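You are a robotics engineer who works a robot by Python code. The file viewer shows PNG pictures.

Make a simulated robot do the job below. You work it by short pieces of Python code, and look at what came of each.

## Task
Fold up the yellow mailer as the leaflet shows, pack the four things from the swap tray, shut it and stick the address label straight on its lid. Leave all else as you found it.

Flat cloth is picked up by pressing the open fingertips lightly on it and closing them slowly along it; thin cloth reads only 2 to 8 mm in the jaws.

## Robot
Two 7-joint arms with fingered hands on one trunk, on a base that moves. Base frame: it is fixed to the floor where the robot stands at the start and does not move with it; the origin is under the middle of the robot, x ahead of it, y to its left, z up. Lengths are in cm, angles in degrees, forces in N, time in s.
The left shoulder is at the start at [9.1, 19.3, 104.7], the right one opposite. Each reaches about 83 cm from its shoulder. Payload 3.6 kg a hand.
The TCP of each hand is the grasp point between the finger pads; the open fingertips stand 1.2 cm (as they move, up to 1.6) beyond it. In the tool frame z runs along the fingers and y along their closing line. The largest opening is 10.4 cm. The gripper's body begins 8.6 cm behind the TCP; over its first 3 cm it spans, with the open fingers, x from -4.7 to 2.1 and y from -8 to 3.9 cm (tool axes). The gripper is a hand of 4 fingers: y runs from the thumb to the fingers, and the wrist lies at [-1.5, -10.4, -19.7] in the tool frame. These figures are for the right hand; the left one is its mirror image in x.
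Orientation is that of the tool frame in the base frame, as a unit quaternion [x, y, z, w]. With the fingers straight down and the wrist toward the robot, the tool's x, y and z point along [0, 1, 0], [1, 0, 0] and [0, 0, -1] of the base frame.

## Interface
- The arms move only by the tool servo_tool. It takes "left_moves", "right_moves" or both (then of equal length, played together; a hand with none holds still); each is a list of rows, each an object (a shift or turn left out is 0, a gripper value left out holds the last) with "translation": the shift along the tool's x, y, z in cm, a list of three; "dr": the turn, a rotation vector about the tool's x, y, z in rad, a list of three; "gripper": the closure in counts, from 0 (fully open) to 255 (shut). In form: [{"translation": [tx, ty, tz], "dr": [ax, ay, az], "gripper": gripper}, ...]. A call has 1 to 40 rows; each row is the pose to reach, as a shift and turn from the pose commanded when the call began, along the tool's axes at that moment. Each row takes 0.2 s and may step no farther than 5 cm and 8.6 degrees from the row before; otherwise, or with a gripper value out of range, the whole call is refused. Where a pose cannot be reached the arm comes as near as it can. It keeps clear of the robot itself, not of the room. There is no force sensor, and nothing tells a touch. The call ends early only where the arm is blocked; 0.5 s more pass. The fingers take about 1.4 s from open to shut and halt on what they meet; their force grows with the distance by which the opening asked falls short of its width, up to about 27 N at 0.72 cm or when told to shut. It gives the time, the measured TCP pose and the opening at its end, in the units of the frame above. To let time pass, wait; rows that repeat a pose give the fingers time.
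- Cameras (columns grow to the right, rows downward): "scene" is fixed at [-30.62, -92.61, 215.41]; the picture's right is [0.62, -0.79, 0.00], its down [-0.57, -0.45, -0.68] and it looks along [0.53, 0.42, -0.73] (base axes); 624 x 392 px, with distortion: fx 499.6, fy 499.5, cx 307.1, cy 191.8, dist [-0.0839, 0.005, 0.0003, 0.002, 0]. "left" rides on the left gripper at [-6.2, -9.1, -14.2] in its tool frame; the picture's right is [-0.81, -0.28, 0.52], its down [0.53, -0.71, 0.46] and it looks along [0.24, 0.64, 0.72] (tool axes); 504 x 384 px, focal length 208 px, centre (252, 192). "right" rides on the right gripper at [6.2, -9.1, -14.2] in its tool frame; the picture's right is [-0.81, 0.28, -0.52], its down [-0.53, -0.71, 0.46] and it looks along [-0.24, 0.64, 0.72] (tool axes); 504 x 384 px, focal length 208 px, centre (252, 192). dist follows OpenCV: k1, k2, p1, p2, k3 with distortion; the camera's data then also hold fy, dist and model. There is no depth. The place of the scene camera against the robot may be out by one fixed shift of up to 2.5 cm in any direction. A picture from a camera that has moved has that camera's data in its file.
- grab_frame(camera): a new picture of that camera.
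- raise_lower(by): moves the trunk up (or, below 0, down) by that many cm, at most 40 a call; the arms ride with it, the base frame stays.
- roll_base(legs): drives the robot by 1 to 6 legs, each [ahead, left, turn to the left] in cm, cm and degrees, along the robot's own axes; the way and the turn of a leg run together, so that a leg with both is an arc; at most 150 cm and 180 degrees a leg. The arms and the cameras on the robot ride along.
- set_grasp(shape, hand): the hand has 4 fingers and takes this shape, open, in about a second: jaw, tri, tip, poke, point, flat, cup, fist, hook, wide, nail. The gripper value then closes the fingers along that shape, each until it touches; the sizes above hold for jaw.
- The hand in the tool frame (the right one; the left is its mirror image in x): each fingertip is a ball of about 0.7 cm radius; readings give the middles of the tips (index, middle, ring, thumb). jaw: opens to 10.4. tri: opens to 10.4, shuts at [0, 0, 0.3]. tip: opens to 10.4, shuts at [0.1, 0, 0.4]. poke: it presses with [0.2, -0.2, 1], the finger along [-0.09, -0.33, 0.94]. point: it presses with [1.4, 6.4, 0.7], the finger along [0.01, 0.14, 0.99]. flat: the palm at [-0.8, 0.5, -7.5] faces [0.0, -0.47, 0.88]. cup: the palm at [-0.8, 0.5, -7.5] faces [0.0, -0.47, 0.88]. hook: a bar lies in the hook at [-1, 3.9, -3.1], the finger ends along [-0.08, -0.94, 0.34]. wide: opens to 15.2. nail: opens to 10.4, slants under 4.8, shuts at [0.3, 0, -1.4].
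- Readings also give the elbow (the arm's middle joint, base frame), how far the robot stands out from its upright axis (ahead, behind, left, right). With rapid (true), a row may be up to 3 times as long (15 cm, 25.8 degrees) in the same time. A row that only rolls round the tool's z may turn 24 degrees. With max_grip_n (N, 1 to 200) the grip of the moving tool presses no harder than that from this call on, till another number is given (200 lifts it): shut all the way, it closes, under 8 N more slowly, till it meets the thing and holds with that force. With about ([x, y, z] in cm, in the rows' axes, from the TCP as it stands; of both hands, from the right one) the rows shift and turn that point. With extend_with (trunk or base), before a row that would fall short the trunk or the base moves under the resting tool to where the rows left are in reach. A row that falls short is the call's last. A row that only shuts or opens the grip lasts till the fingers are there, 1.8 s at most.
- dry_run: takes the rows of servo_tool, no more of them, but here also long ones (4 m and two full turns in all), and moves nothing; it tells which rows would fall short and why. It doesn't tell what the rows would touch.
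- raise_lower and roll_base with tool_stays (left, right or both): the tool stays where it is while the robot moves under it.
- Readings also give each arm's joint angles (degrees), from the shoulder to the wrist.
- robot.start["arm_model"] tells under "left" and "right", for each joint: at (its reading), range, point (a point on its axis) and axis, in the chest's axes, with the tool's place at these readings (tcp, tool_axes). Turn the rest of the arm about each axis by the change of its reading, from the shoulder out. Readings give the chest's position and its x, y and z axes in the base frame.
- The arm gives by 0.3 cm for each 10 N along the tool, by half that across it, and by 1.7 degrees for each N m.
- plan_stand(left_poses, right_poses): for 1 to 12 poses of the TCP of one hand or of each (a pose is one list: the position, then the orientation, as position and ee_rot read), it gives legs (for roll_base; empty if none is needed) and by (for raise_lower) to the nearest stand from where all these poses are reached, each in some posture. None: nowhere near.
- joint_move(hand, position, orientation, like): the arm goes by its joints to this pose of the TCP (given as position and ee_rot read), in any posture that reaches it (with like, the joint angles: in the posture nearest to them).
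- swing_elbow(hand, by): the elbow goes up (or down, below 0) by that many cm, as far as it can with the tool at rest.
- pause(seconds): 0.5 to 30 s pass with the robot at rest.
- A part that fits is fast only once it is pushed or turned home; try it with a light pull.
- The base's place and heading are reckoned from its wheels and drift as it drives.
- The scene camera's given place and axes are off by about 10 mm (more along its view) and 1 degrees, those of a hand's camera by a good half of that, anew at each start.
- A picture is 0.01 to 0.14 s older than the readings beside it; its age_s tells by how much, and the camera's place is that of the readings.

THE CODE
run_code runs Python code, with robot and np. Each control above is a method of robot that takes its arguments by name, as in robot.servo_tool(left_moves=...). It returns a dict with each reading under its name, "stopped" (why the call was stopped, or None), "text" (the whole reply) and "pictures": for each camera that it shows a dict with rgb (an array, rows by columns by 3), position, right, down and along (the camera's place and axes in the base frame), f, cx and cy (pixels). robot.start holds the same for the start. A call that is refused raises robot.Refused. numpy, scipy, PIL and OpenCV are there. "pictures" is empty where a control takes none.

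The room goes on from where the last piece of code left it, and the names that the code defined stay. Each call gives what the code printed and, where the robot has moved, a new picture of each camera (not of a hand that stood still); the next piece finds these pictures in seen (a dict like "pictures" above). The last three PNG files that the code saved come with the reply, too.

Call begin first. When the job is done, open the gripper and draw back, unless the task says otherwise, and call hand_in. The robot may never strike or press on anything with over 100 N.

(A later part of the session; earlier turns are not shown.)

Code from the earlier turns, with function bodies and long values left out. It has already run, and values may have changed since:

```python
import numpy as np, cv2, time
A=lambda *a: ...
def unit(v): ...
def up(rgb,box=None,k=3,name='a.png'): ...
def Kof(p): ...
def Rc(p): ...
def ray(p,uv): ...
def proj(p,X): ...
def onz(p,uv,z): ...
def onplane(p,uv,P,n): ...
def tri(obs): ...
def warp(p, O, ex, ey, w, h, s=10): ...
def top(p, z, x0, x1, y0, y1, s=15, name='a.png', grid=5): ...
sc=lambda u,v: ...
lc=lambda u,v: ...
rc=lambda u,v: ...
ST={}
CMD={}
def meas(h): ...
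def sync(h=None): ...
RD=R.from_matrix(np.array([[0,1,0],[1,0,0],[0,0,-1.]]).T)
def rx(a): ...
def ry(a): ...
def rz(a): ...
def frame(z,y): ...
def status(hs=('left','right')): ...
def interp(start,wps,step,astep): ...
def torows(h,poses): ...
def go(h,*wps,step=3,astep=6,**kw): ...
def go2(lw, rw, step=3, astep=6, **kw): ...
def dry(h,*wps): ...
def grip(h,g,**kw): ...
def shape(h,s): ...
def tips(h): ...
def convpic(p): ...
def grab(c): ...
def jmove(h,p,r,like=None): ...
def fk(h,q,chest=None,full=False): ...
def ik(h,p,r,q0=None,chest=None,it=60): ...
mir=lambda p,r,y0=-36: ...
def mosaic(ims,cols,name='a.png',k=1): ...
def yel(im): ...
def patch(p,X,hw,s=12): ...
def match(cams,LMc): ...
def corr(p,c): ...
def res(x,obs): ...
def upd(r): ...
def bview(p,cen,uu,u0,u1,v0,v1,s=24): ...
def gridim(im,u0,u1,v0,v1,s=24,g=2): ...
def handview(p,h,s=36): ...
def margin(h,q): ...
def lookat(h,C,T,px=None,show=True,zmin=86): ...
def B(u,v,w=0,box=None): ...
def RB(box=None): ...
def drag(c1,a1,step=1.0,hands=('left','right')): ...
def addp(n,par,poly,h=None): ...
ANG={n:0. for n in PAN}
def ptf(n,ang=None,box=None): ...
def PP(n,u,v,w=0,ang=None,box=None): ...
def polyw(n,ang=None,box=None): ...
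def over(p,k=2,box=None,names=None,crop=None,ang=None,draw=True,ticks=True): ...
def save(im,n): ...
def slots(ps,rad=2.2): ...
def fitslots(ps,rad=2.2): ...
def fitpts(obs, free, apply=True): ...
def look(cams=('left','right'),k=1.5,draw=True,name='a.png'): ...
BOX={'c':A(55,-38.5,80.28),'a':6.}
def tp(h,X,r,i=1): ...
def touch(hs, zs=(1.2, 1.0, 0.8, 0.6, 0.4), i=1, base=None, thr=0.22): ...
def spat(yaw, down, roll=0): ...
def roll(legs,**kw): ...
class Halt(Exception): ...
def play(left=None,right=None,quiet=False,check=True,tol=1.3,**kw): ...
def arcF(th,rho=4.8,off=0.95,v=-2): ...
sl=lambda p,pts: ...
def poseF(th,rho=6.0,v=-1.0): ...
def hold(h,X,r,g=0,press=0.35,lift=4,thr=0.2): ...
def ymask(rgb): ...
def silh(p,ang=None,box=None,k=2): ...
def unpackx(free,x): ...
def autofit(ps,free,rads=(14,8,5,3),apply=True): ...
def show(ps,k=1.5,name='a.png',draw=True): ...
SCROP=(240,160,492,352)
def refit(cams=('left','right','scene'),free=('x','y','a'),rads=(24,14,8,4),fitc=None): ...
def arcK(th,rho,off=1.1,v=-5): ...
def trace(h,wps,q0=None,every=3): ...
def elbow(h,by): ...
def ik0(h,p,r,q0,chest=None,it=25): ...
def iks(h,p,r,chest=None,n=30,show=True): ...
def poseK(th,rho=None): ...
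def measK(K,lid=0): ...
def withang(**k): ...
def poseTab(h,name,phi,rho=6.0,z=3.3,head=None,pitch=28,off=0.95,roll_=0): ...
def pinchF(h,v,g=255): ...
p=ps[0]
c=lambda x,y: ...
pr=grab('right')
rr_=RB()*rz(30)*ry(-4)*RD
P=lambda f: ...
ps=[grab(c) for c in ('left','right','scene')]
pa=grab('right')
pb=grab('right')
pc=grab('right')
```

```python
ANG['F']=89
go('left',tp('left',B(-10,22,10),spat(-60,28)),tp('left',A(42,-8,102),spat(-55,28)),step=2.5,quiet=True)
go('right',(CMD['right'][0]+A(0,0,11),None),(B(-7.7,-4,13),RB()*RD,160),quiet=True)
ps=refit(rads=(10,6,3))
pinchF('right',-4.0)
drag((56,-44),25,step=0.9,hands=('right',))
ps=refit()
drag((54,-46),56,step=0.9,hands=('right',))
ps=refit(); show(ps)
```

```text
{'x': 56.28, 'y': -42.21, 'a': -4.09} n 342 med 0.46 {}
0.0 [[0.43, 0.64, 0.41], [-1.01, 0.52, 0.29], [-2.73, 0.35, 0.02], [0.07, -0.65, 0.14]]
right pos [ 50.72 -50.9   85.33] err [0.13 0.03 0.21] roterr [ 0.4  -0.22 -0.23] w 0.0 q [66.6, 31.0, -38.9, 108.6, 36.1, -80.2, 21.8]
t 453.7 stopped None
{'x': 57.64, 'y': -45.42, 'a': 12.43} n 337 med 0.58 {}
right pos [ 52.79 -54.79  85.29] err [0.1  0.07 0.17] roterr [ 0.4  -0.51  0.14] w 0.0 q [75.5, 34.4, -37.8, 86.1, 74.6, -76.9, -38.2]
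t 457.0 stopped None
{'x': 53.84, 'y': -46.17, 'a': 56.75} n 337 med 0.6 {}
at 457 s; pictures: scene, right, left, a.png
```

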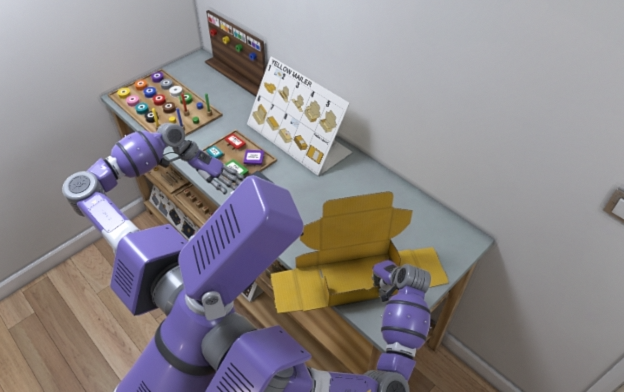

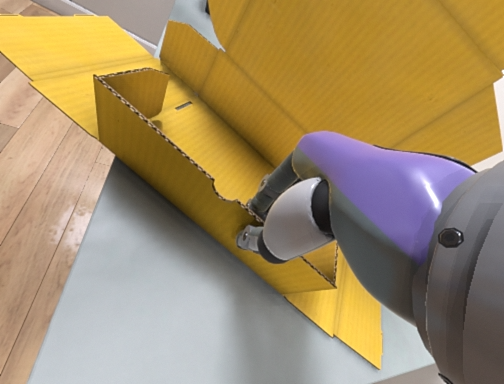

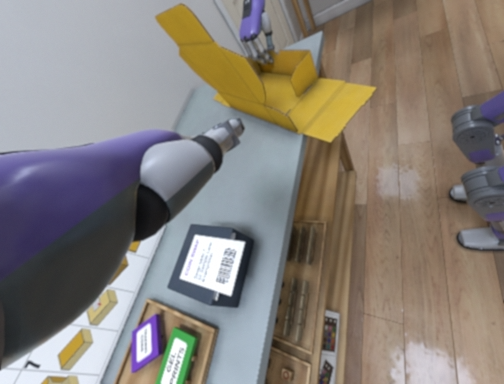

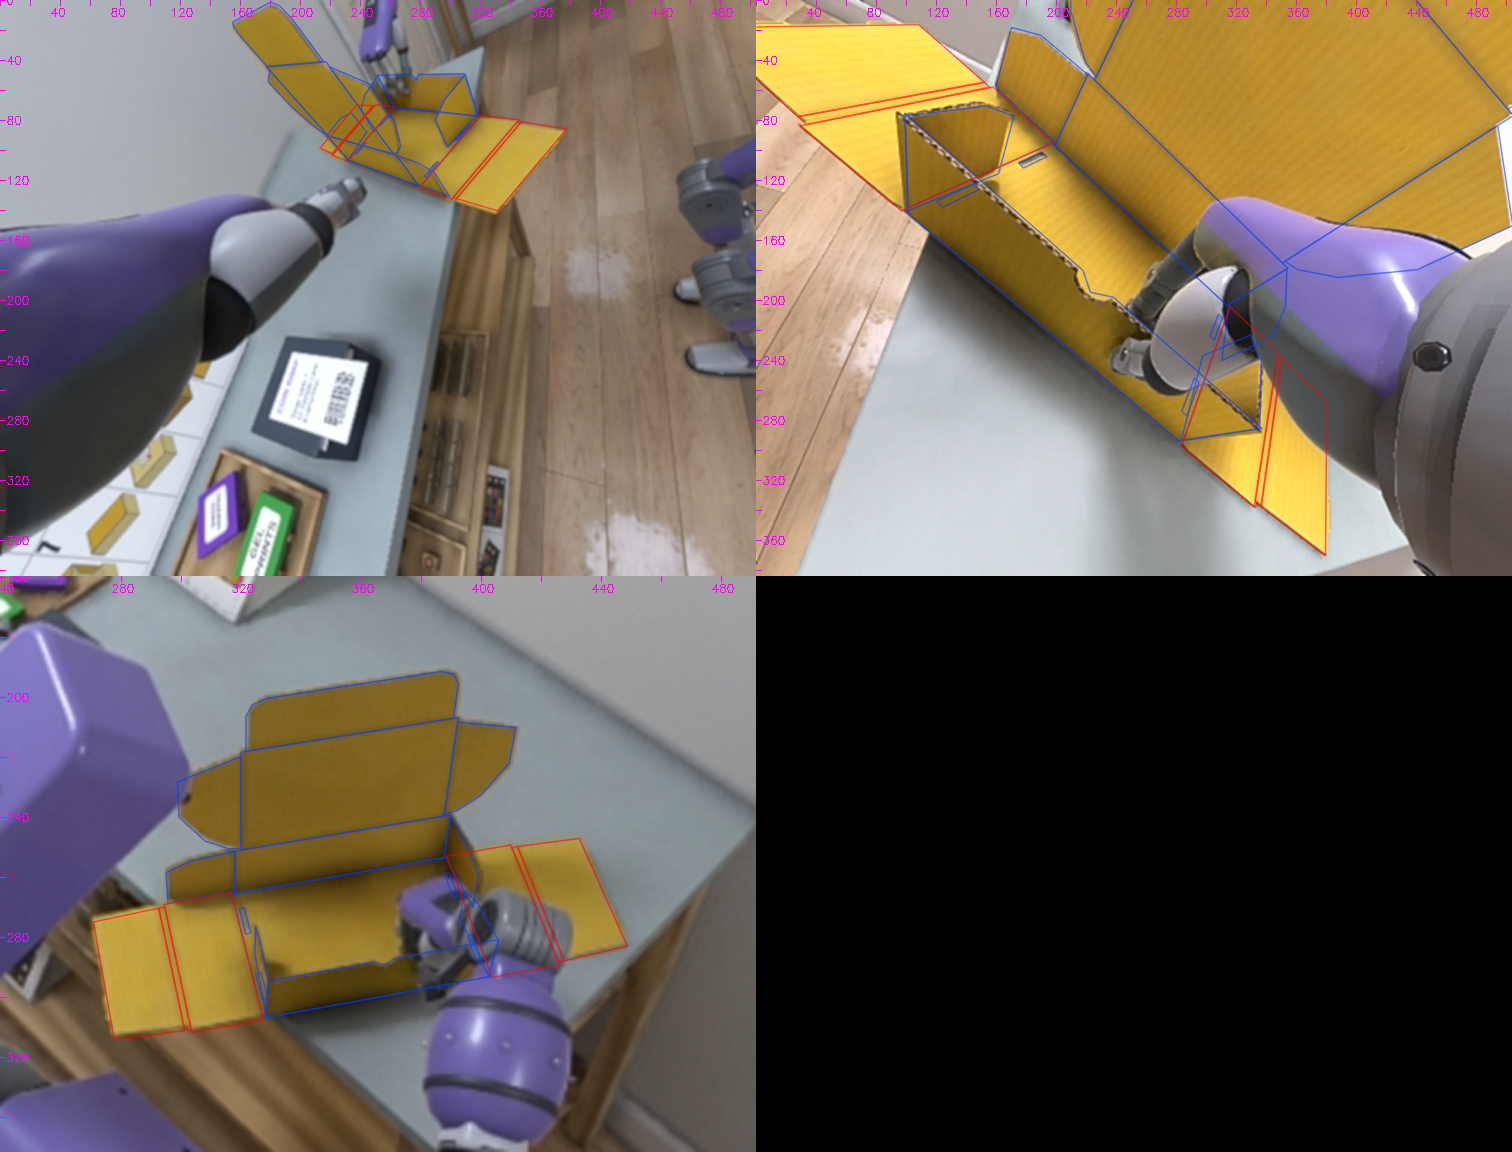

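```python
go('right',(CMD['right'][0]-A(0,0,0.2),None),quiet=True); grip('right',160,quiet=True)
go('right',(CMD['right'][0]+A(0,0,7),None),quiet=True)
ps=refit(free=('x','y','a','K'),rads=(10,6,3))
rr_=RB()*rz(10)*ry(-4)*RD
go('right',(B(-0.7,-1,12),rr_,232),quiet=True)
hold('right',B(-0.7,-1,0),rr_,g=232,press=0.1)
P=lambda f:poseTab('left','KtL',f,rho=5.8-1.3*min(1,max(0,f)/80),head=-(158-max(0,f)*0.6))
go('left',(P(-25)[0]+A(0,4,10),P(-25)[1]),(P(-25)[0]+A(0,2,0),None),P(-15),step=2,quiet=True)
go('left',*[P(f) for f in range(-10,121,5)],P(123),step=1.2)
ANG['KtL']=122
ps=[grab(c) for c in ('left','right','scene')]; show(ps)
```

```text
{'x': 53.82, 'y': -46.07, 'a': 56.5, 'K': 86.69} n 357 med 0.44 {'K': 22}
right touch: tips z [81.32 81.36 81.68 81.29] lag 0.4 arm err [0.02 0.02 0.46]
left pos [ 37.34 -33.57  81.82] err [-0.05  0.11  0.13] roterr [-0.25 -0.04 -0.07] w 0.0 q [68.7, 49.5, -64.9, 132.9, 29.9, -72.2, 47.5]
t 476.4 stopped None
at 476 s; pictures: scene, right, left, a.png
```

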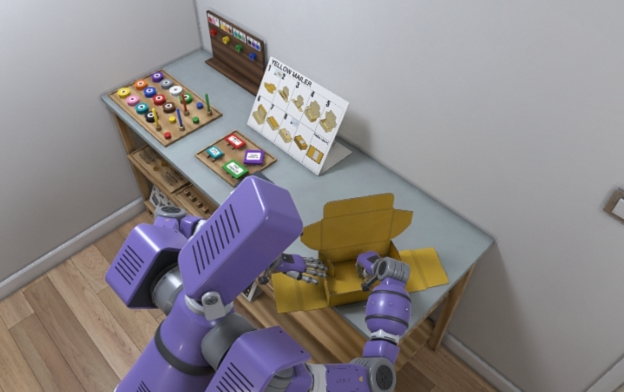

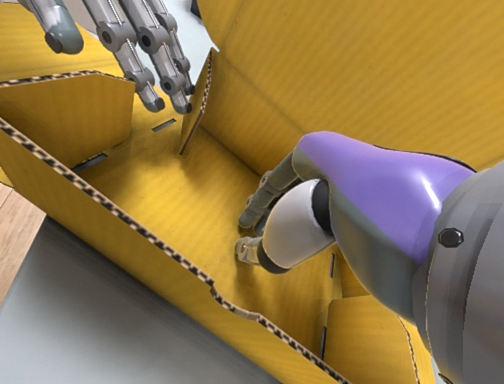

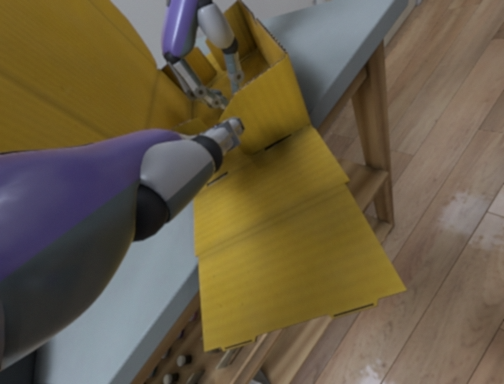

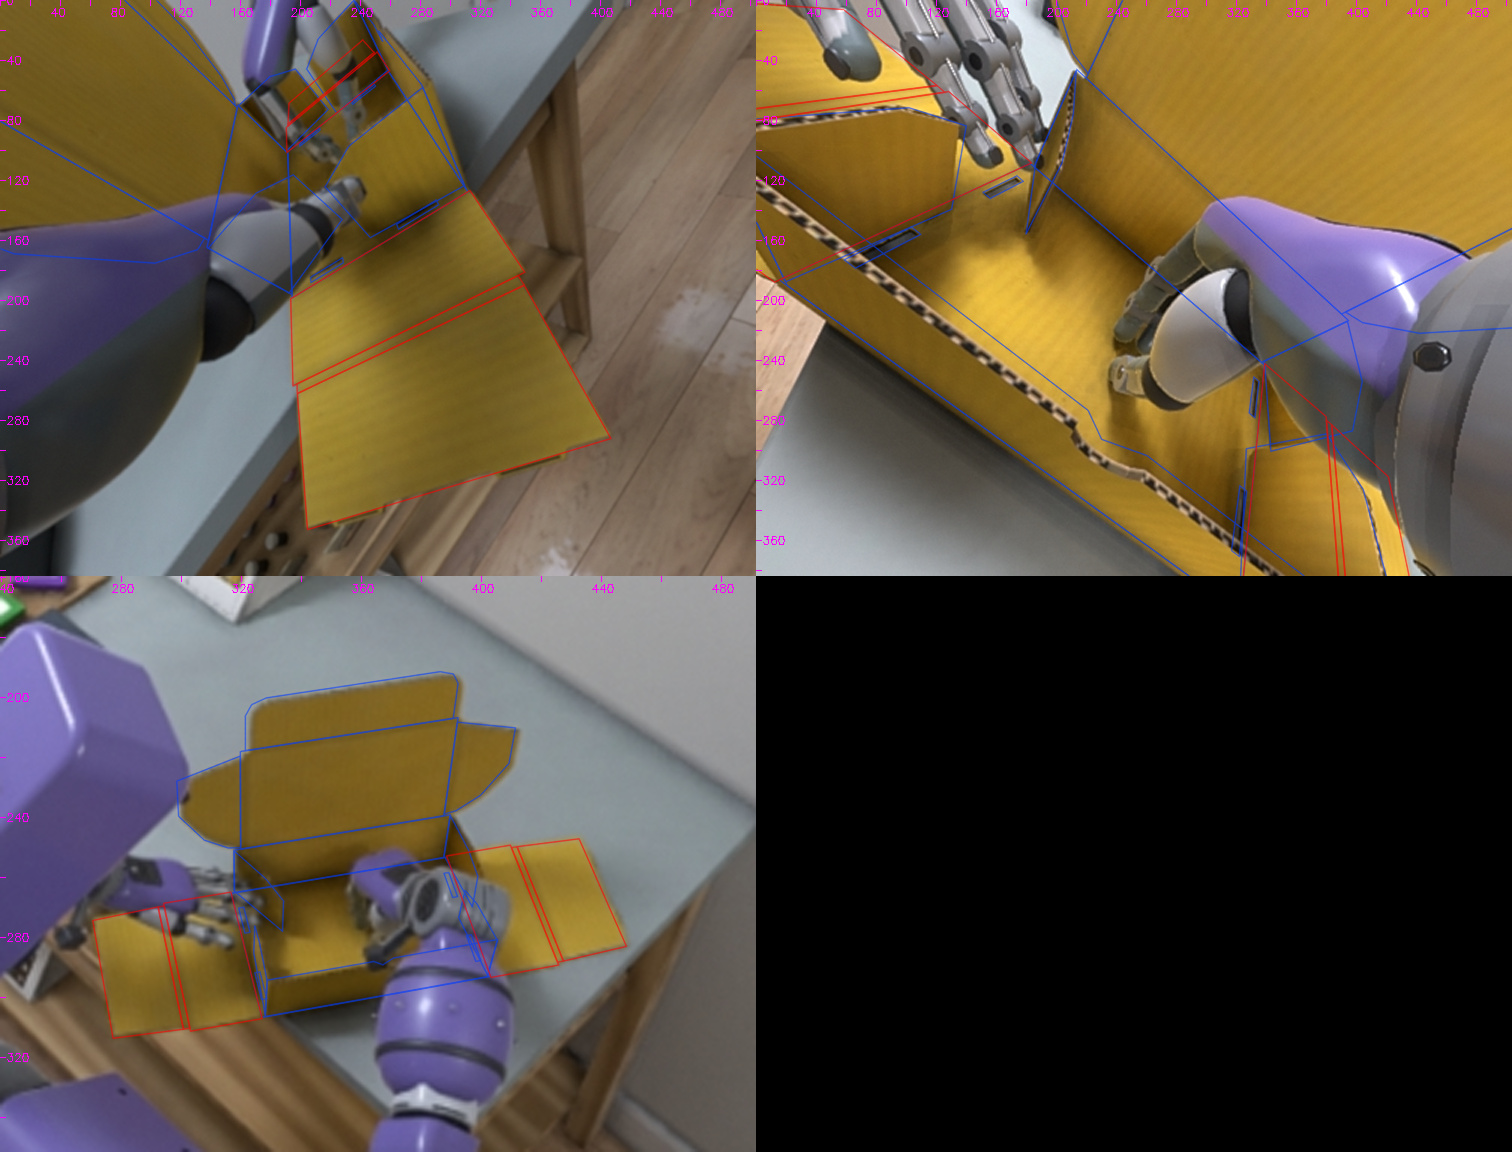

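```python
upd(robot.pause(seconds=7))
go('left',(CMD['left'][0]+RB().apply((0,6,0.5)),None),step=1.0,quiet=True)
ANG.update(KtL=95,F=85)
ps=[grab(c) for c in ('left','right','scene')]; autofit(ps,['x','y','a','K'],rads=(6,3))
save(over(ps[1],4,crop=(0,20,280,300)),'b.png'); show(ps)
```

```text
{'x': 53.92, 'y': -46.29, 'a': 56.52, 'K': 84.22} n 202 med 0.31 {'K': 7}
at 485 s; pictures: scene, left, b.png, a.png
```

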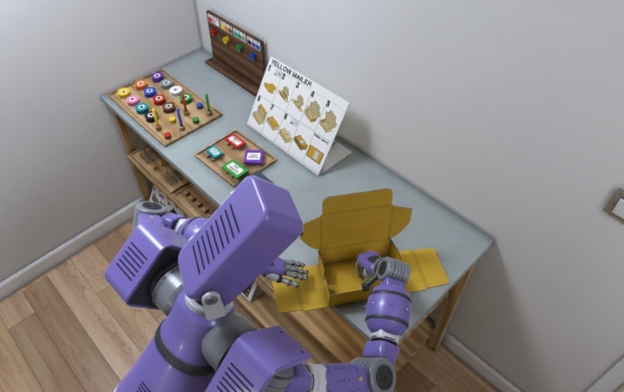

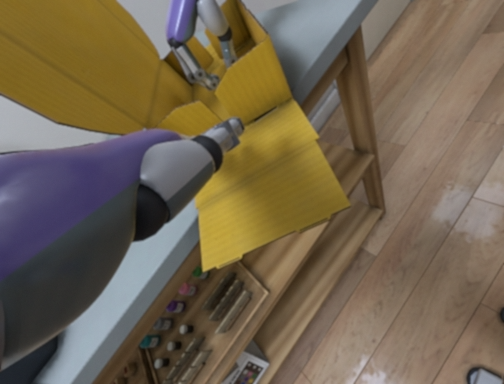

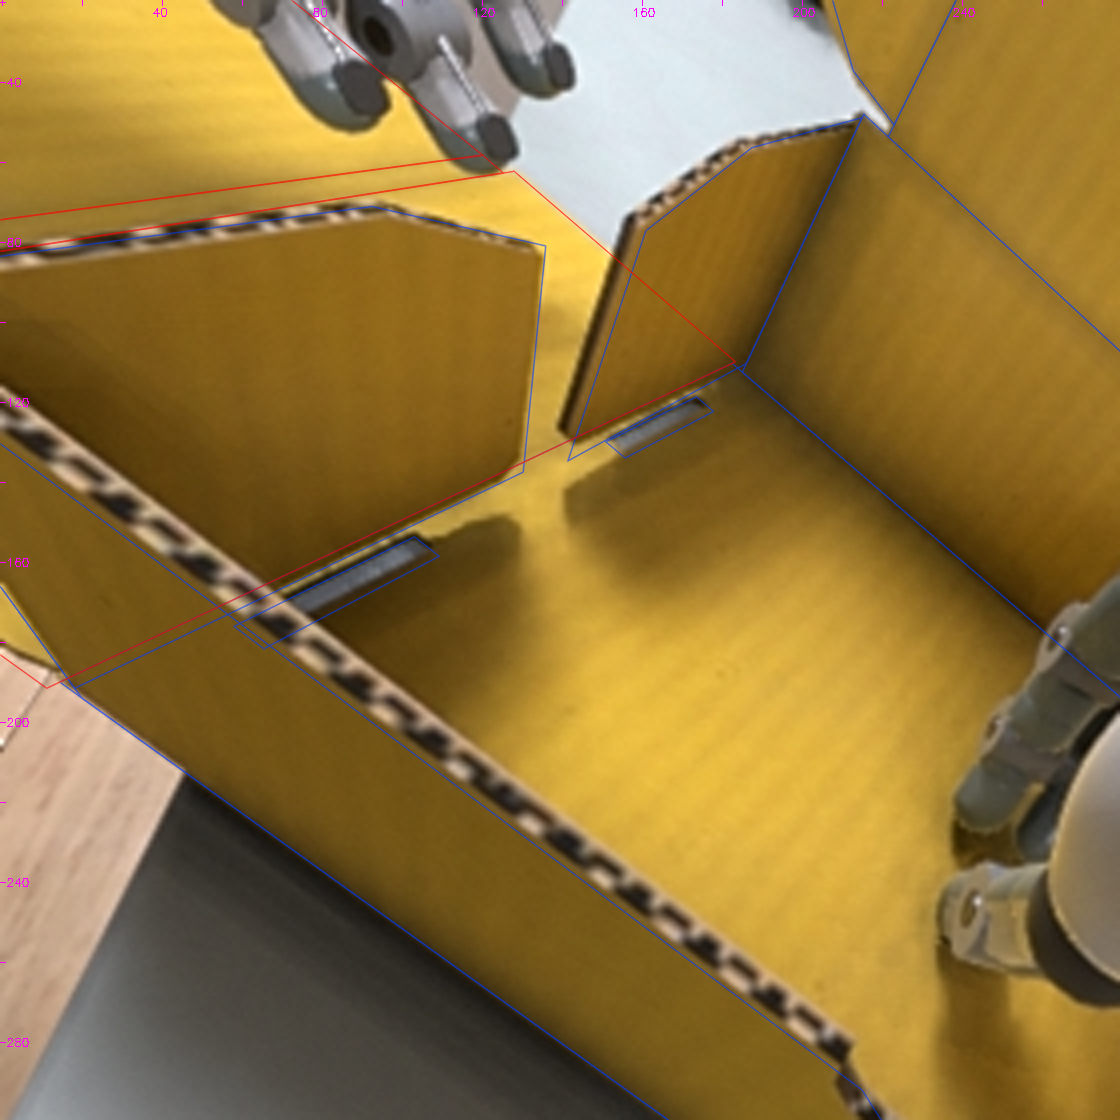

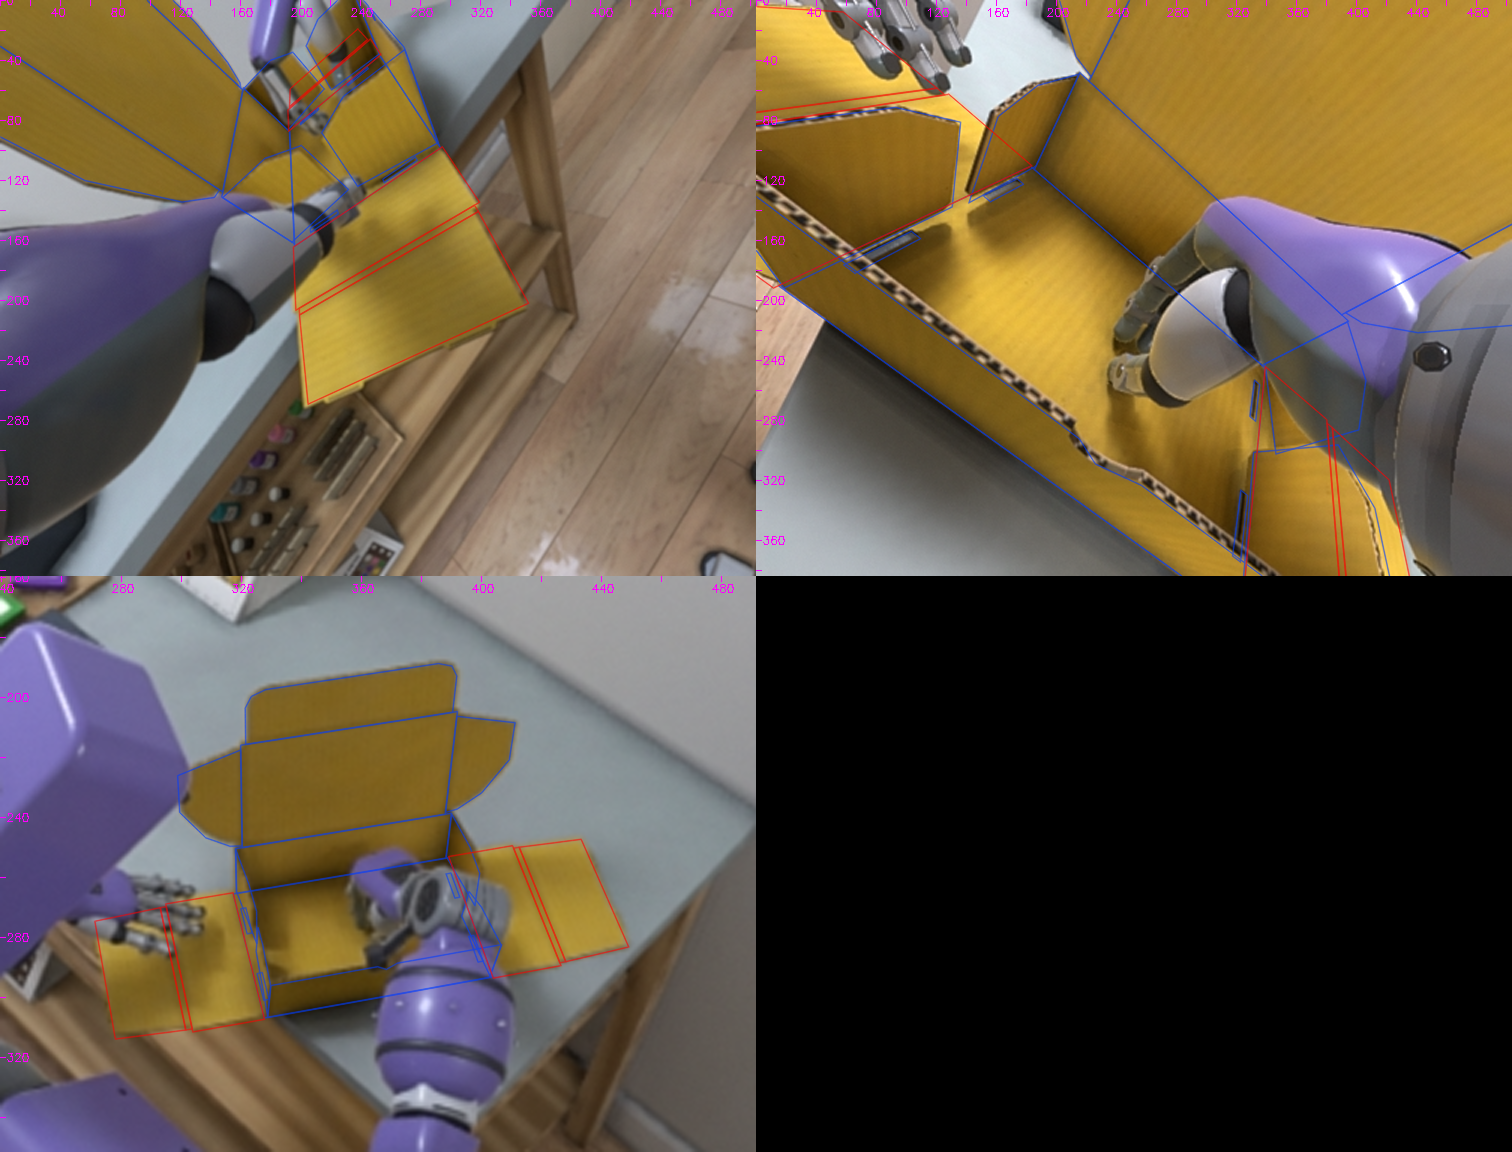

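```python
ANG.update(KtL=93,F=86.5)
rb=spat(BOX['a']-148,25)
go('left',tp('left',B(6,22,5.5),spat(BOX['a']-120,25),0),tp('left',B(12.5,19,5.5),rb,0),tp('left',B(11.5,7,5.5),rb,0),step=2,quiet=True)
go('left',tp('left',B(8.6-0.35,6,5.5),rb,0),step=0.6,quiet=True); upd(robot.pause(seconds=2))
go('left',tp('left',B(12,9,5.5),rb,0),step=1,quiet=True)
ANG['K']=89
ps=[grab(c) for c in ('right','scene')]; autofit(ps,['x','y','a','K'],rads=(10,6,3))
rs=spat(-62,3)
go('left',tp('left',A(42,-20,88),spat(-80,20)),tp('left',A(35,-17,85),spat(-66,10)),tp('left',A(34.5,-17,77),rs),step=2)
go('left',tp('left',B(-1.5,18,-3.2),rs),step=2)
print(tips('left'))
ps=[grab(c) for c in ('left','right','scene')]; show(ps)
```

```text
{'x': 53.58, 'y': -46.71, 'a': 58.52, 'K': 91.85} n 162 med 0.31 {'K': 7}
left pos [29.59 -9.79 71.32] err [0.2  0.07 0.01] roterr [-0.02 -0.   -0.02] w 9.59 q [3.7, 44.4, 13.7, 90.5, 113.4, -67.4, -96.1]
t 500.1 stopped None
left pos [ 32.16 -31.58  71.49] err [-0.17 -0.14  0.11] roterr [ 0.01 -0.02 -0.15] w 9.59 q [12.4, 33.8, -11.9, 112.8, 80.4, -46.0, -64.8]
t 502.8 stopped None
[[ 34.66 -38.84  77.8 ]
 [ 37.25 -38.74  77.18]
 [ 38.76 -37.01  77.76]
 [ 30.03 -36.21  78.07]]
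at 503 s; pictures: scene, left, a.png
```

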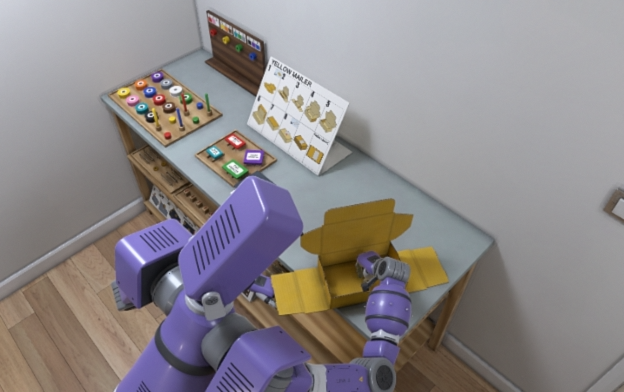

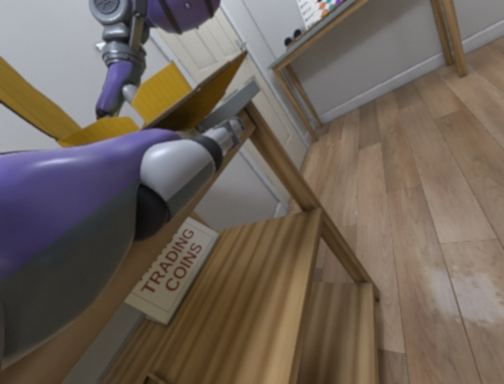

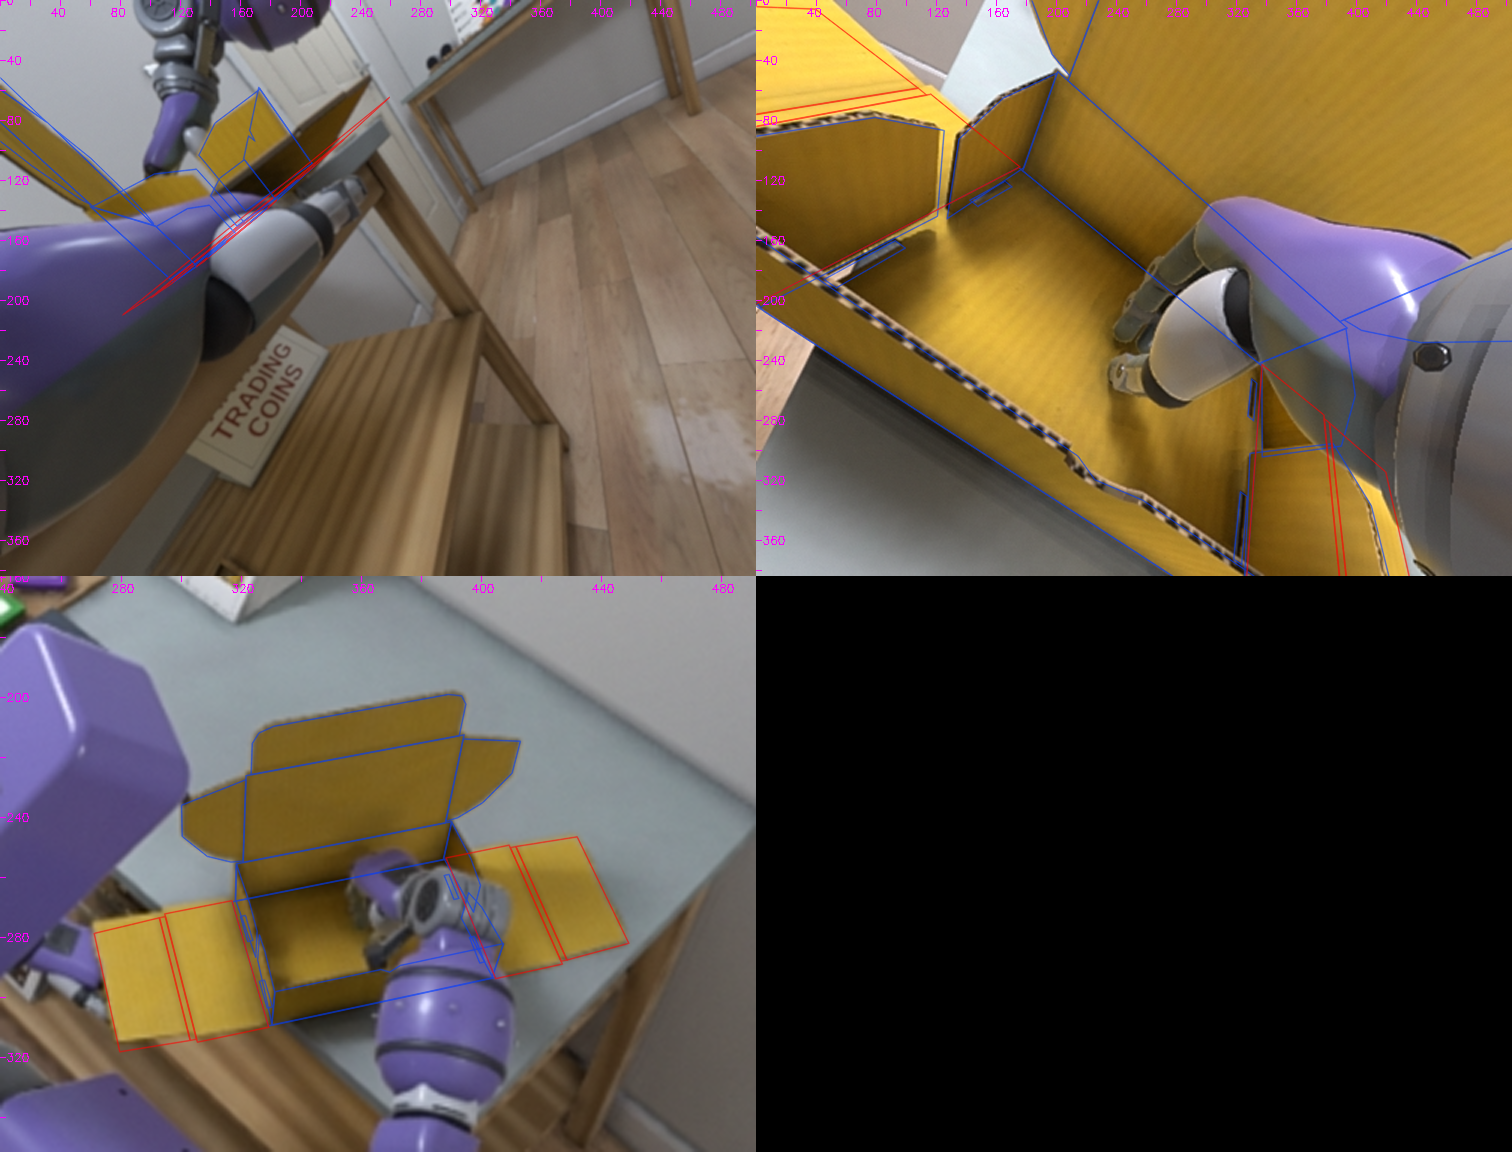

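```python
def arcS(sg,th,rho=5.8,off=0.95,u=-0.7):
    t=np.radians(th); return B(u,sg*(12.05+rho*np.cos(t)+off*np.sin(t)),rho*np.sin(t)-off*np.cos(t))
def poseSL(th):
    f=min(1,max(0,th)/60); return tp('left',arcS(1,th),spat(-62+22*f,3+19*min(1,max(0,th-15)/60)))
go('left',*[poseSL(t) for t in range(-10,86,5)],step=1.2)
ANG['SL']=85
pa=[grab(c) for c in ('right','scene')]; a=[over(pa[0],1.5),over(pa[1],3,crop=SCROP)]
go('left',*[poseSL(t) for t in (89,93,96)],step=0.5)
ANG['SL']=94
pb=[grab(c) for c in ('right','scene')]; mosaic(a+[over(pb[0],1.5),over(pb[1],3,crop=SCROP)],2)
```

```text
left pos [ 33.19 -34.53  83.46] err [-0.04  0.12  0.04] roterr [-0.04 -0.    0.1 ] w 9.59 q [26.1, 18.5, -16.6, 141.6, 27.1, -88.0, -5.4]
t 507.5 stopped None
left pos [ 34.15 -35.09  83.07] err [ 0.03 -0.06  0.01] roterr [-0.42 -0.48 -0.05] w 9.59 q [26.9, 18.0, -17.2, 139.7, 26.8, -86.4, -6.0]
t 508.8 stopped None
at 509 s; pictures: scene, left, a.png
```

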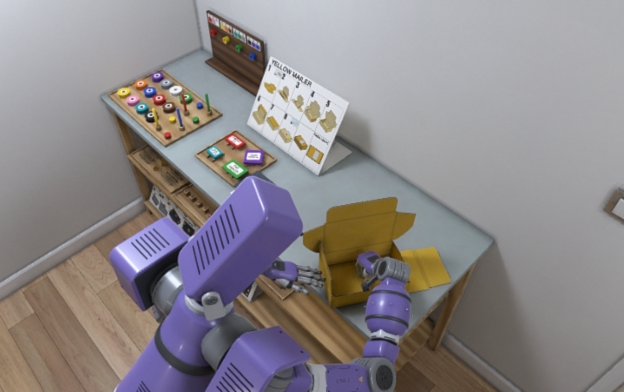

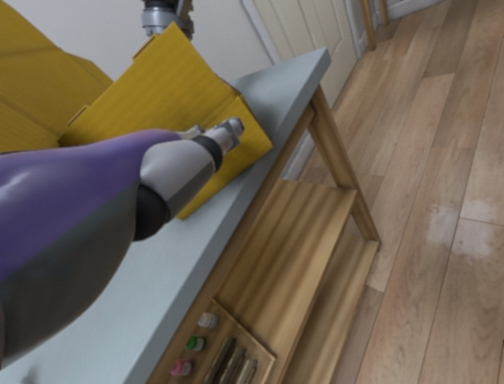

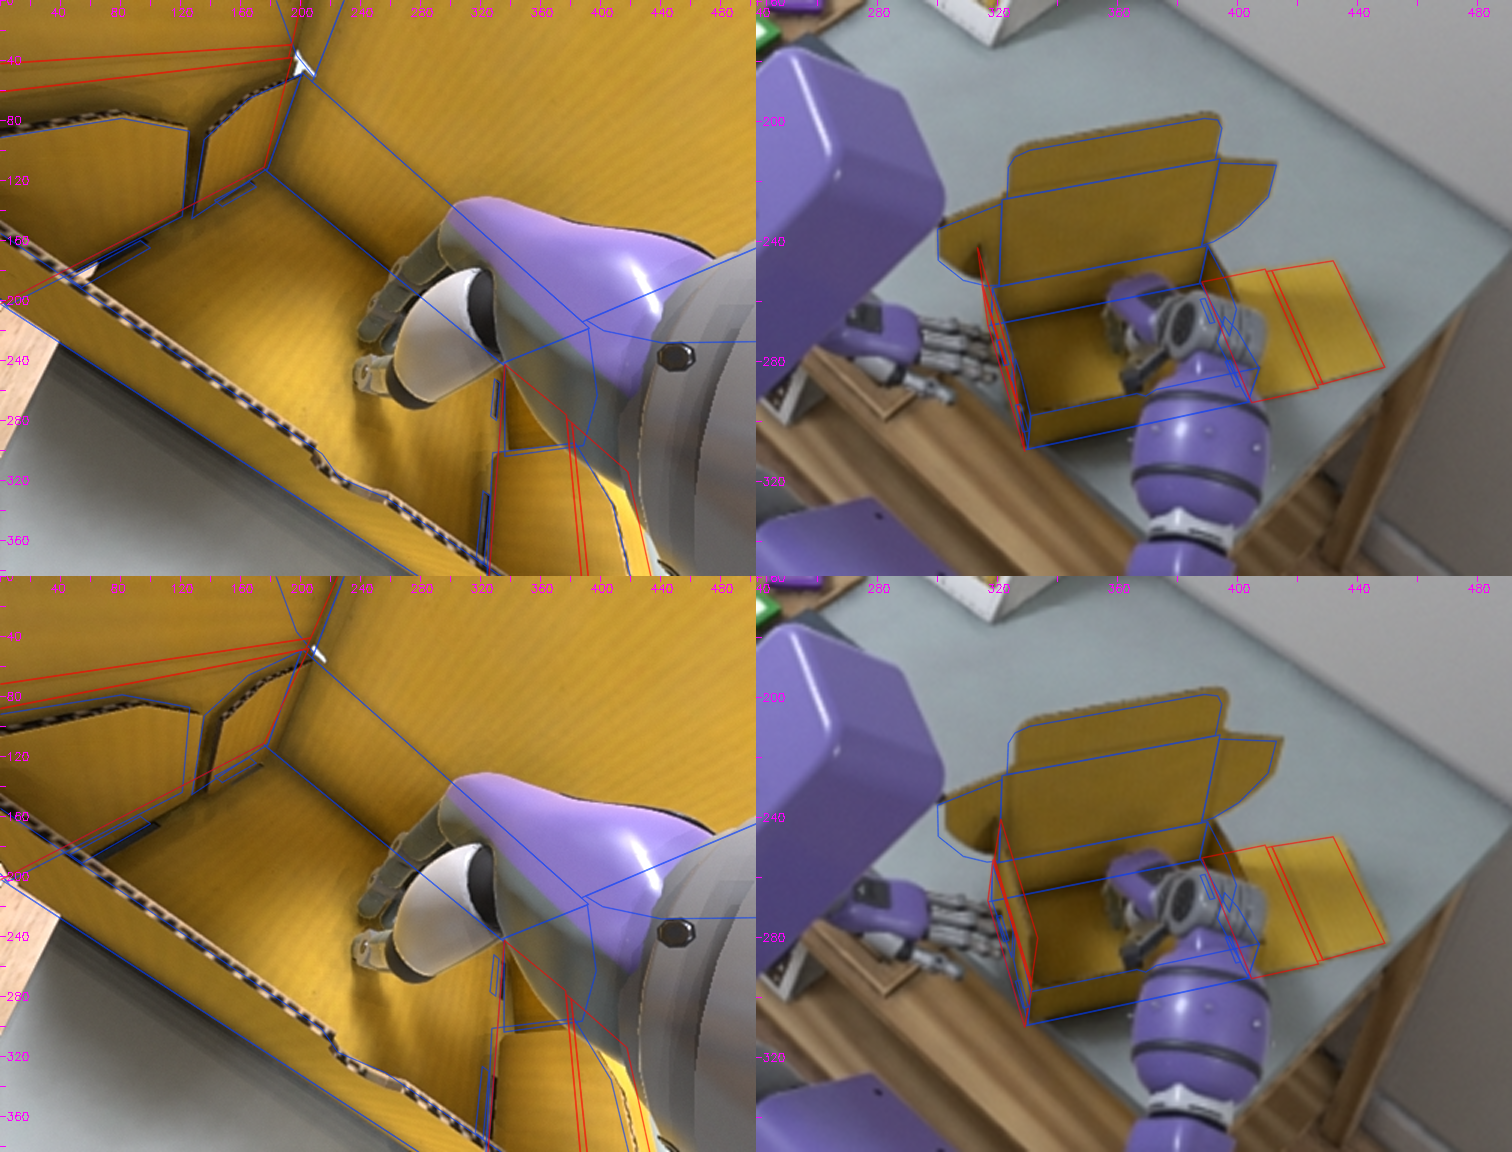

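```python
upd(robot.pause(seconds=8))
go('left',*[poseSL(t) for t in (88,80,72,64,55,48)],step=1.0,quiet=True)
go('left',tp('left',A(38,-20,88),spat(-65,22)),tp('left',A(42,-12,100),spat(-60,28)),step=2,quiet=True)
ANG['SL']=70
ps=[grab(c) for c in ('left','right','scene')]; autofit(ps,['x','y','a','K','SL','IL'],rads=(14,8,4)); show(ps)
```

```text
{'x': 54.45, 'y': -47.26, 'a': 58.03, 'K': 90.51, 'SL': 66.67, 'IL': -1.86} n 315 med 0.48 {'K': 20, 'SL': 25, 'IL': 31}
at 523 s; pictures: scene, left, a.png
```

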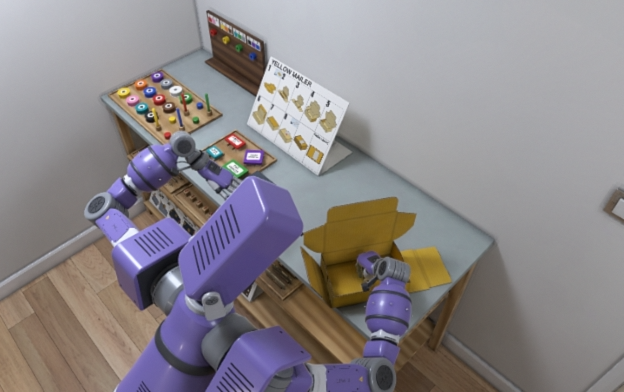

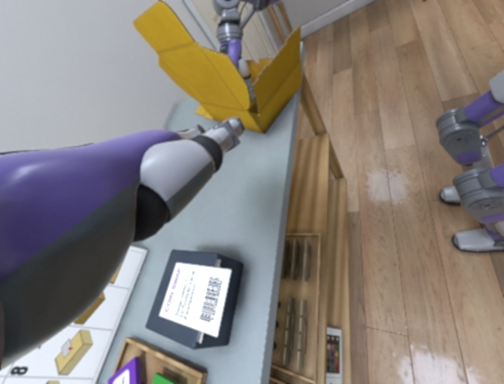

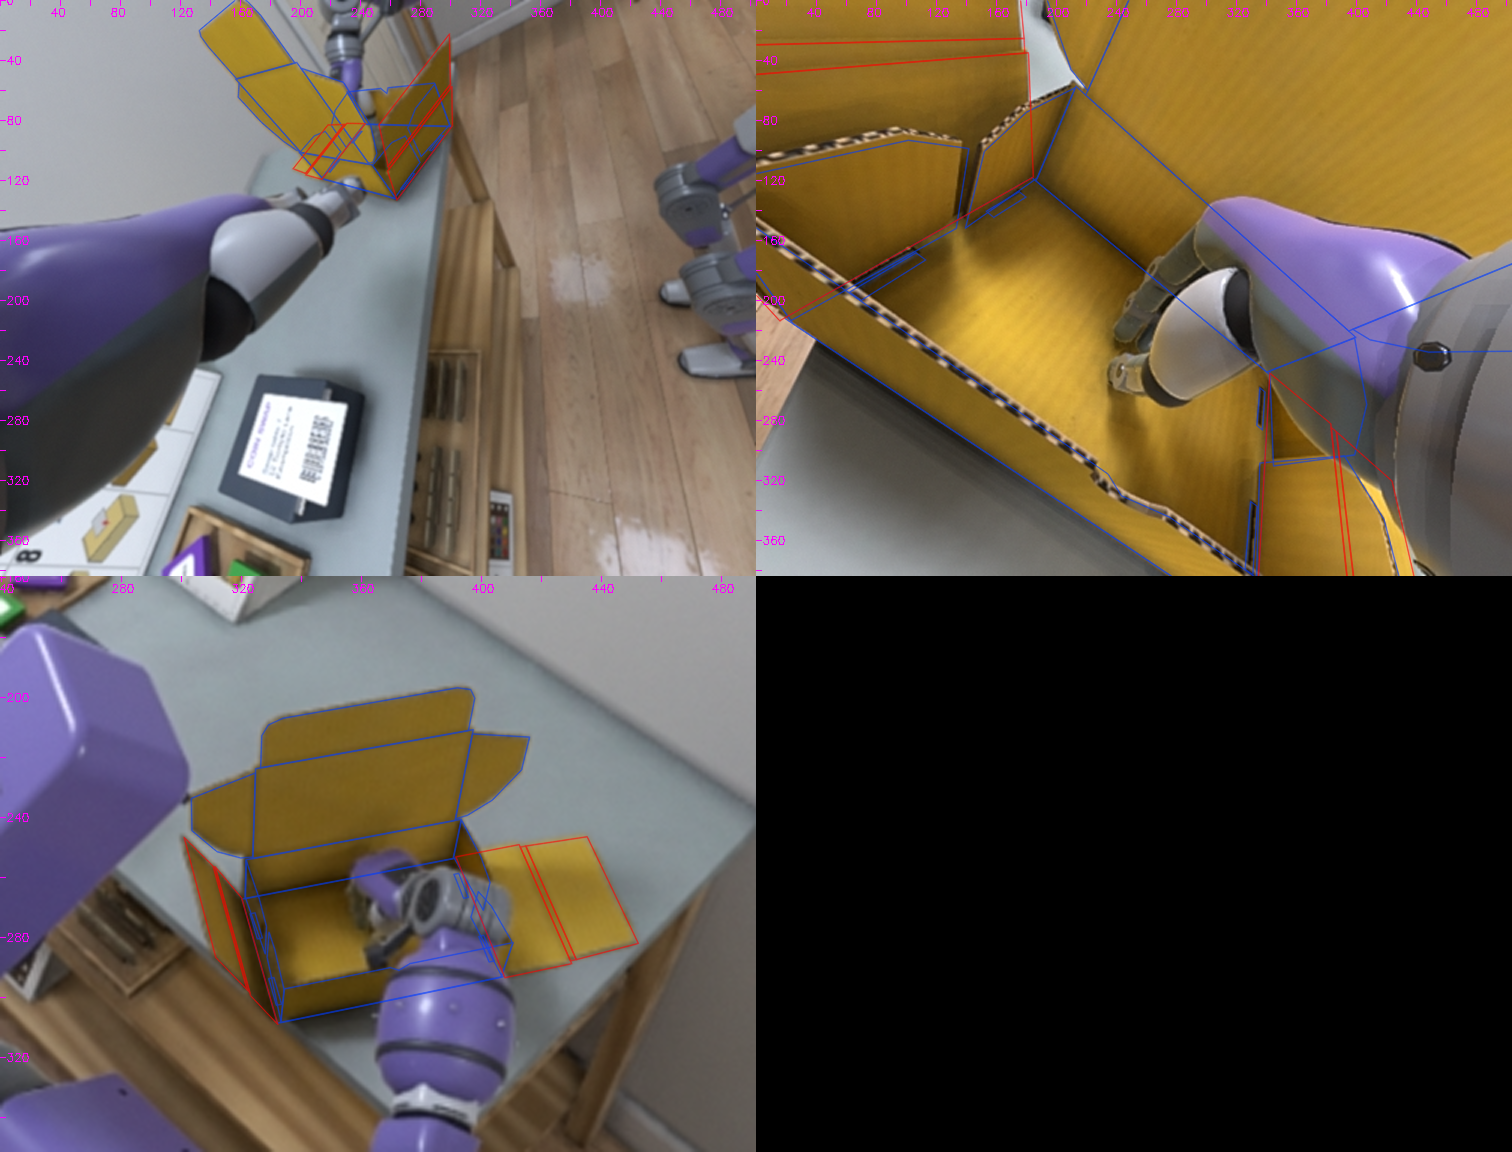

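```python
ANG['IL']=0
go('right',(CMD['right'][0]+A(0,0,11),None),(B(-7.7,-4,13),RB()*RD,160),quiet=True)
ANG['F']=89
pinchF('right',-4.0)
drag((56,-48),25,step=0.9,hands=('right',))
drag((55,-52),-8,step=0.9,hands=('right',))
ps=refit(); show(ps)
```

```text
0.0 [[0.53, 0.4, 0.32], [-0.81, 0.35, 0.37], [-2.71, 0.01, -0.02], [0.05, -0.86, 0.23]]
right pos [ 50.74 -54.94  85.15] err [ 0.14 -0.01  0.03] roterr [ 0.15 -0.21  0.02] w 0.0 q [65.6, 37.3, -37.1, 109.2, 41.3, -77.0, 19.2]
t 532.8 stopped None
right pos [ 46.67 -54.89  85.31] err [-0.02 -0.02  0.19] roterr [ 0.08 -0.41  0.09] w 0.0 q [60.8, 31.5, -39.4, 121.3, 16.5, -99.1, 53.8]
t 535.5 stopped None
{'x': 55.43, 'y': -52.63, 'a': -13.57} n 285 med 0.81 {}
at 535 s; pictures: scene, right, a.png
```

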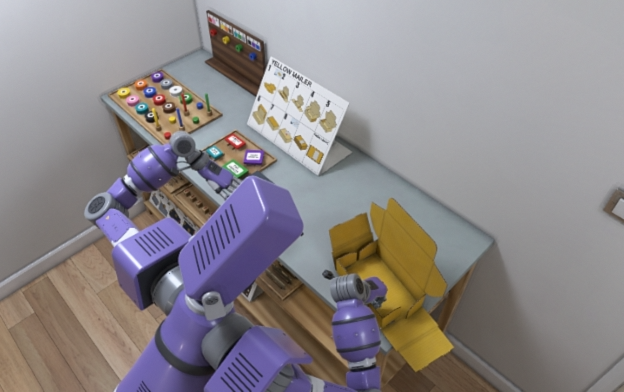

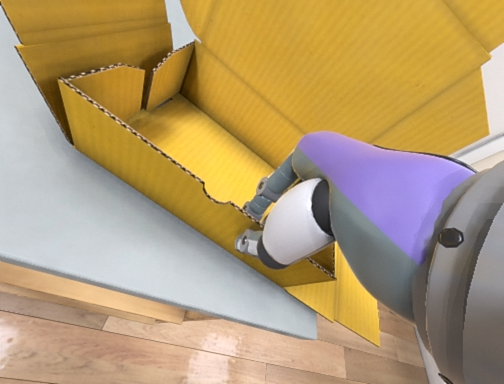

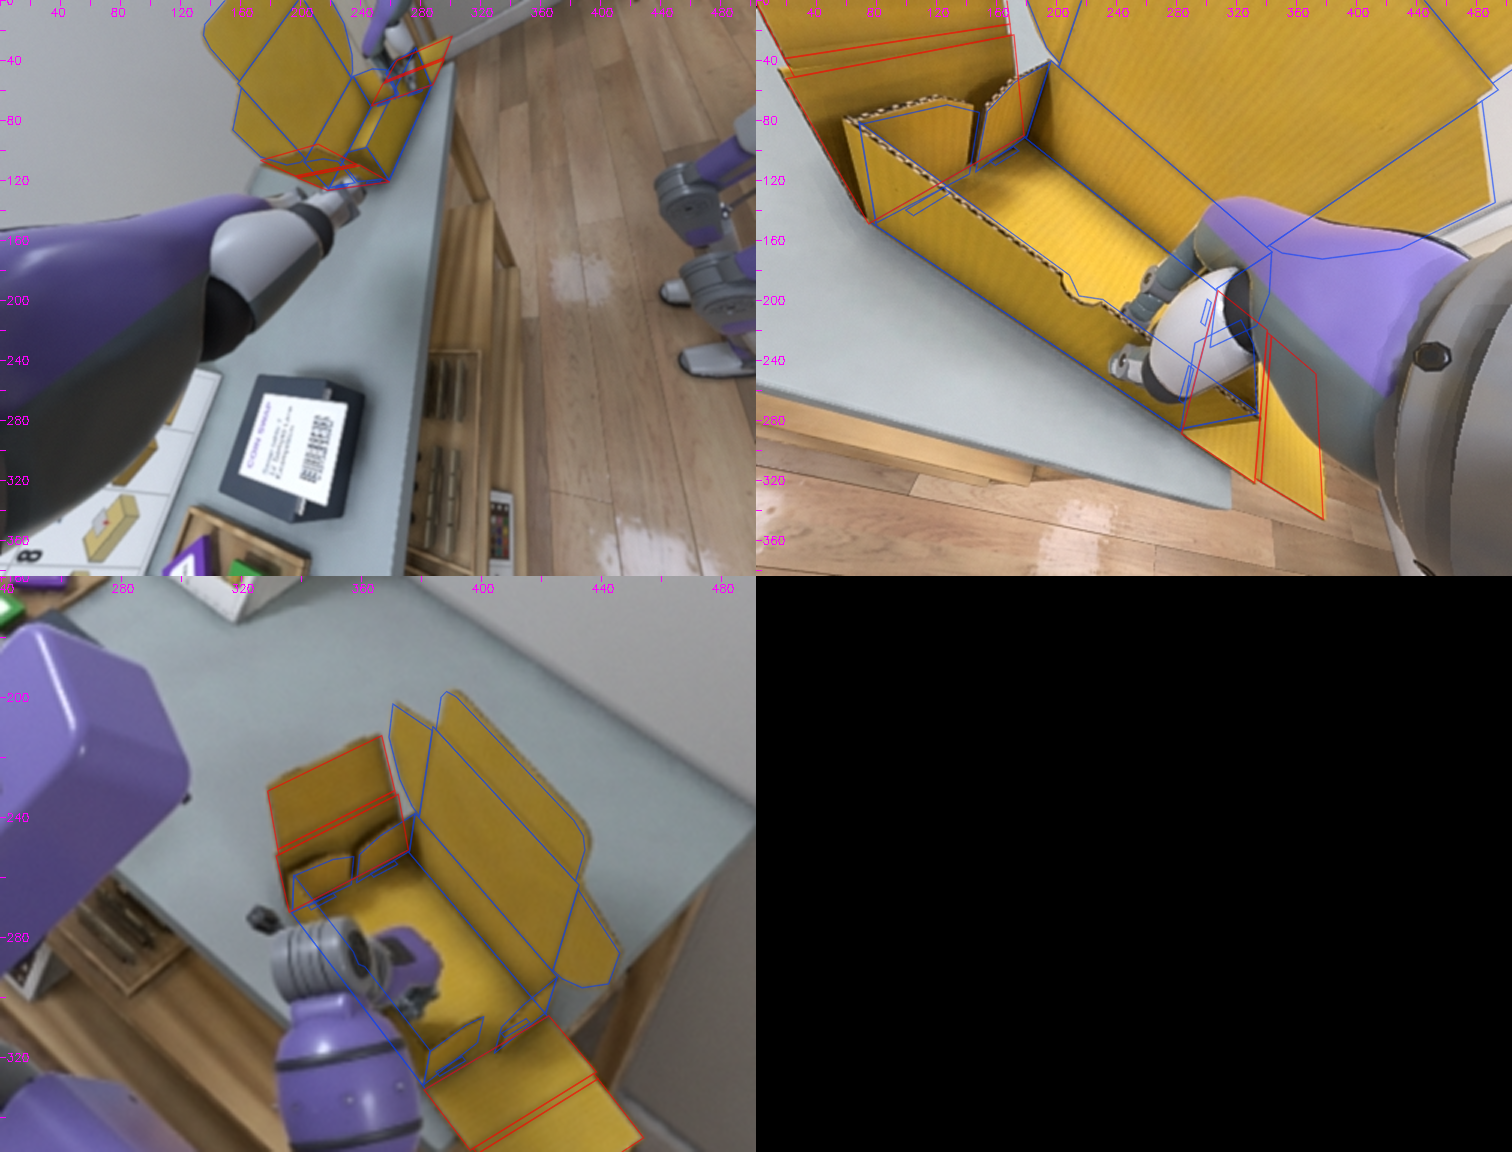

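```python
go('right',(CMD['right'][0]-A(0,0,0.2),None),quiet=True); grip('right',160,quiet=True)
go('right',(CMD['right'][0]+A(0,0,8),None),(A(42,-66,98),rz(20)*RD),quiet=True)
roll([[1,-11,0]])
shape('left','jaw'); shape('right','flat'); upd(robot.pause(seconds=1))
rl=RB()*rz(-8)*ry(-4)*RD
go('left',(B(-10,8,22),rl,232),(B(-0.7,0,14),rl,232),quiet=True)
ps=refit(free=('x','y','a','K'),rads=(14,8,4))
rl=RB()*rz(-8)*ry(-4)*RD
hold('left',B(-0.7,0,0),rl,g=232,press=0.2)
ps=[grab(c) for c in ('left','right','scene')]; show(ps); save(over(ps[0],4,crop=(220,0,500,280)),'b.png')
```

```text
base [-9.85, -51.92, -6.6] None
{'x': 55.37, 'y': -52.52, 'a': -14.41, 'K': 90.53} n 248 med 0.47 {'K': 13}
left touch: tips z [81.25 81.36 81.71 81.3 ] lag 0.22 arm err [-0.15 -0.07  0.24]
at 553 s; pictures: scene, right, left, a.png, b.png
```

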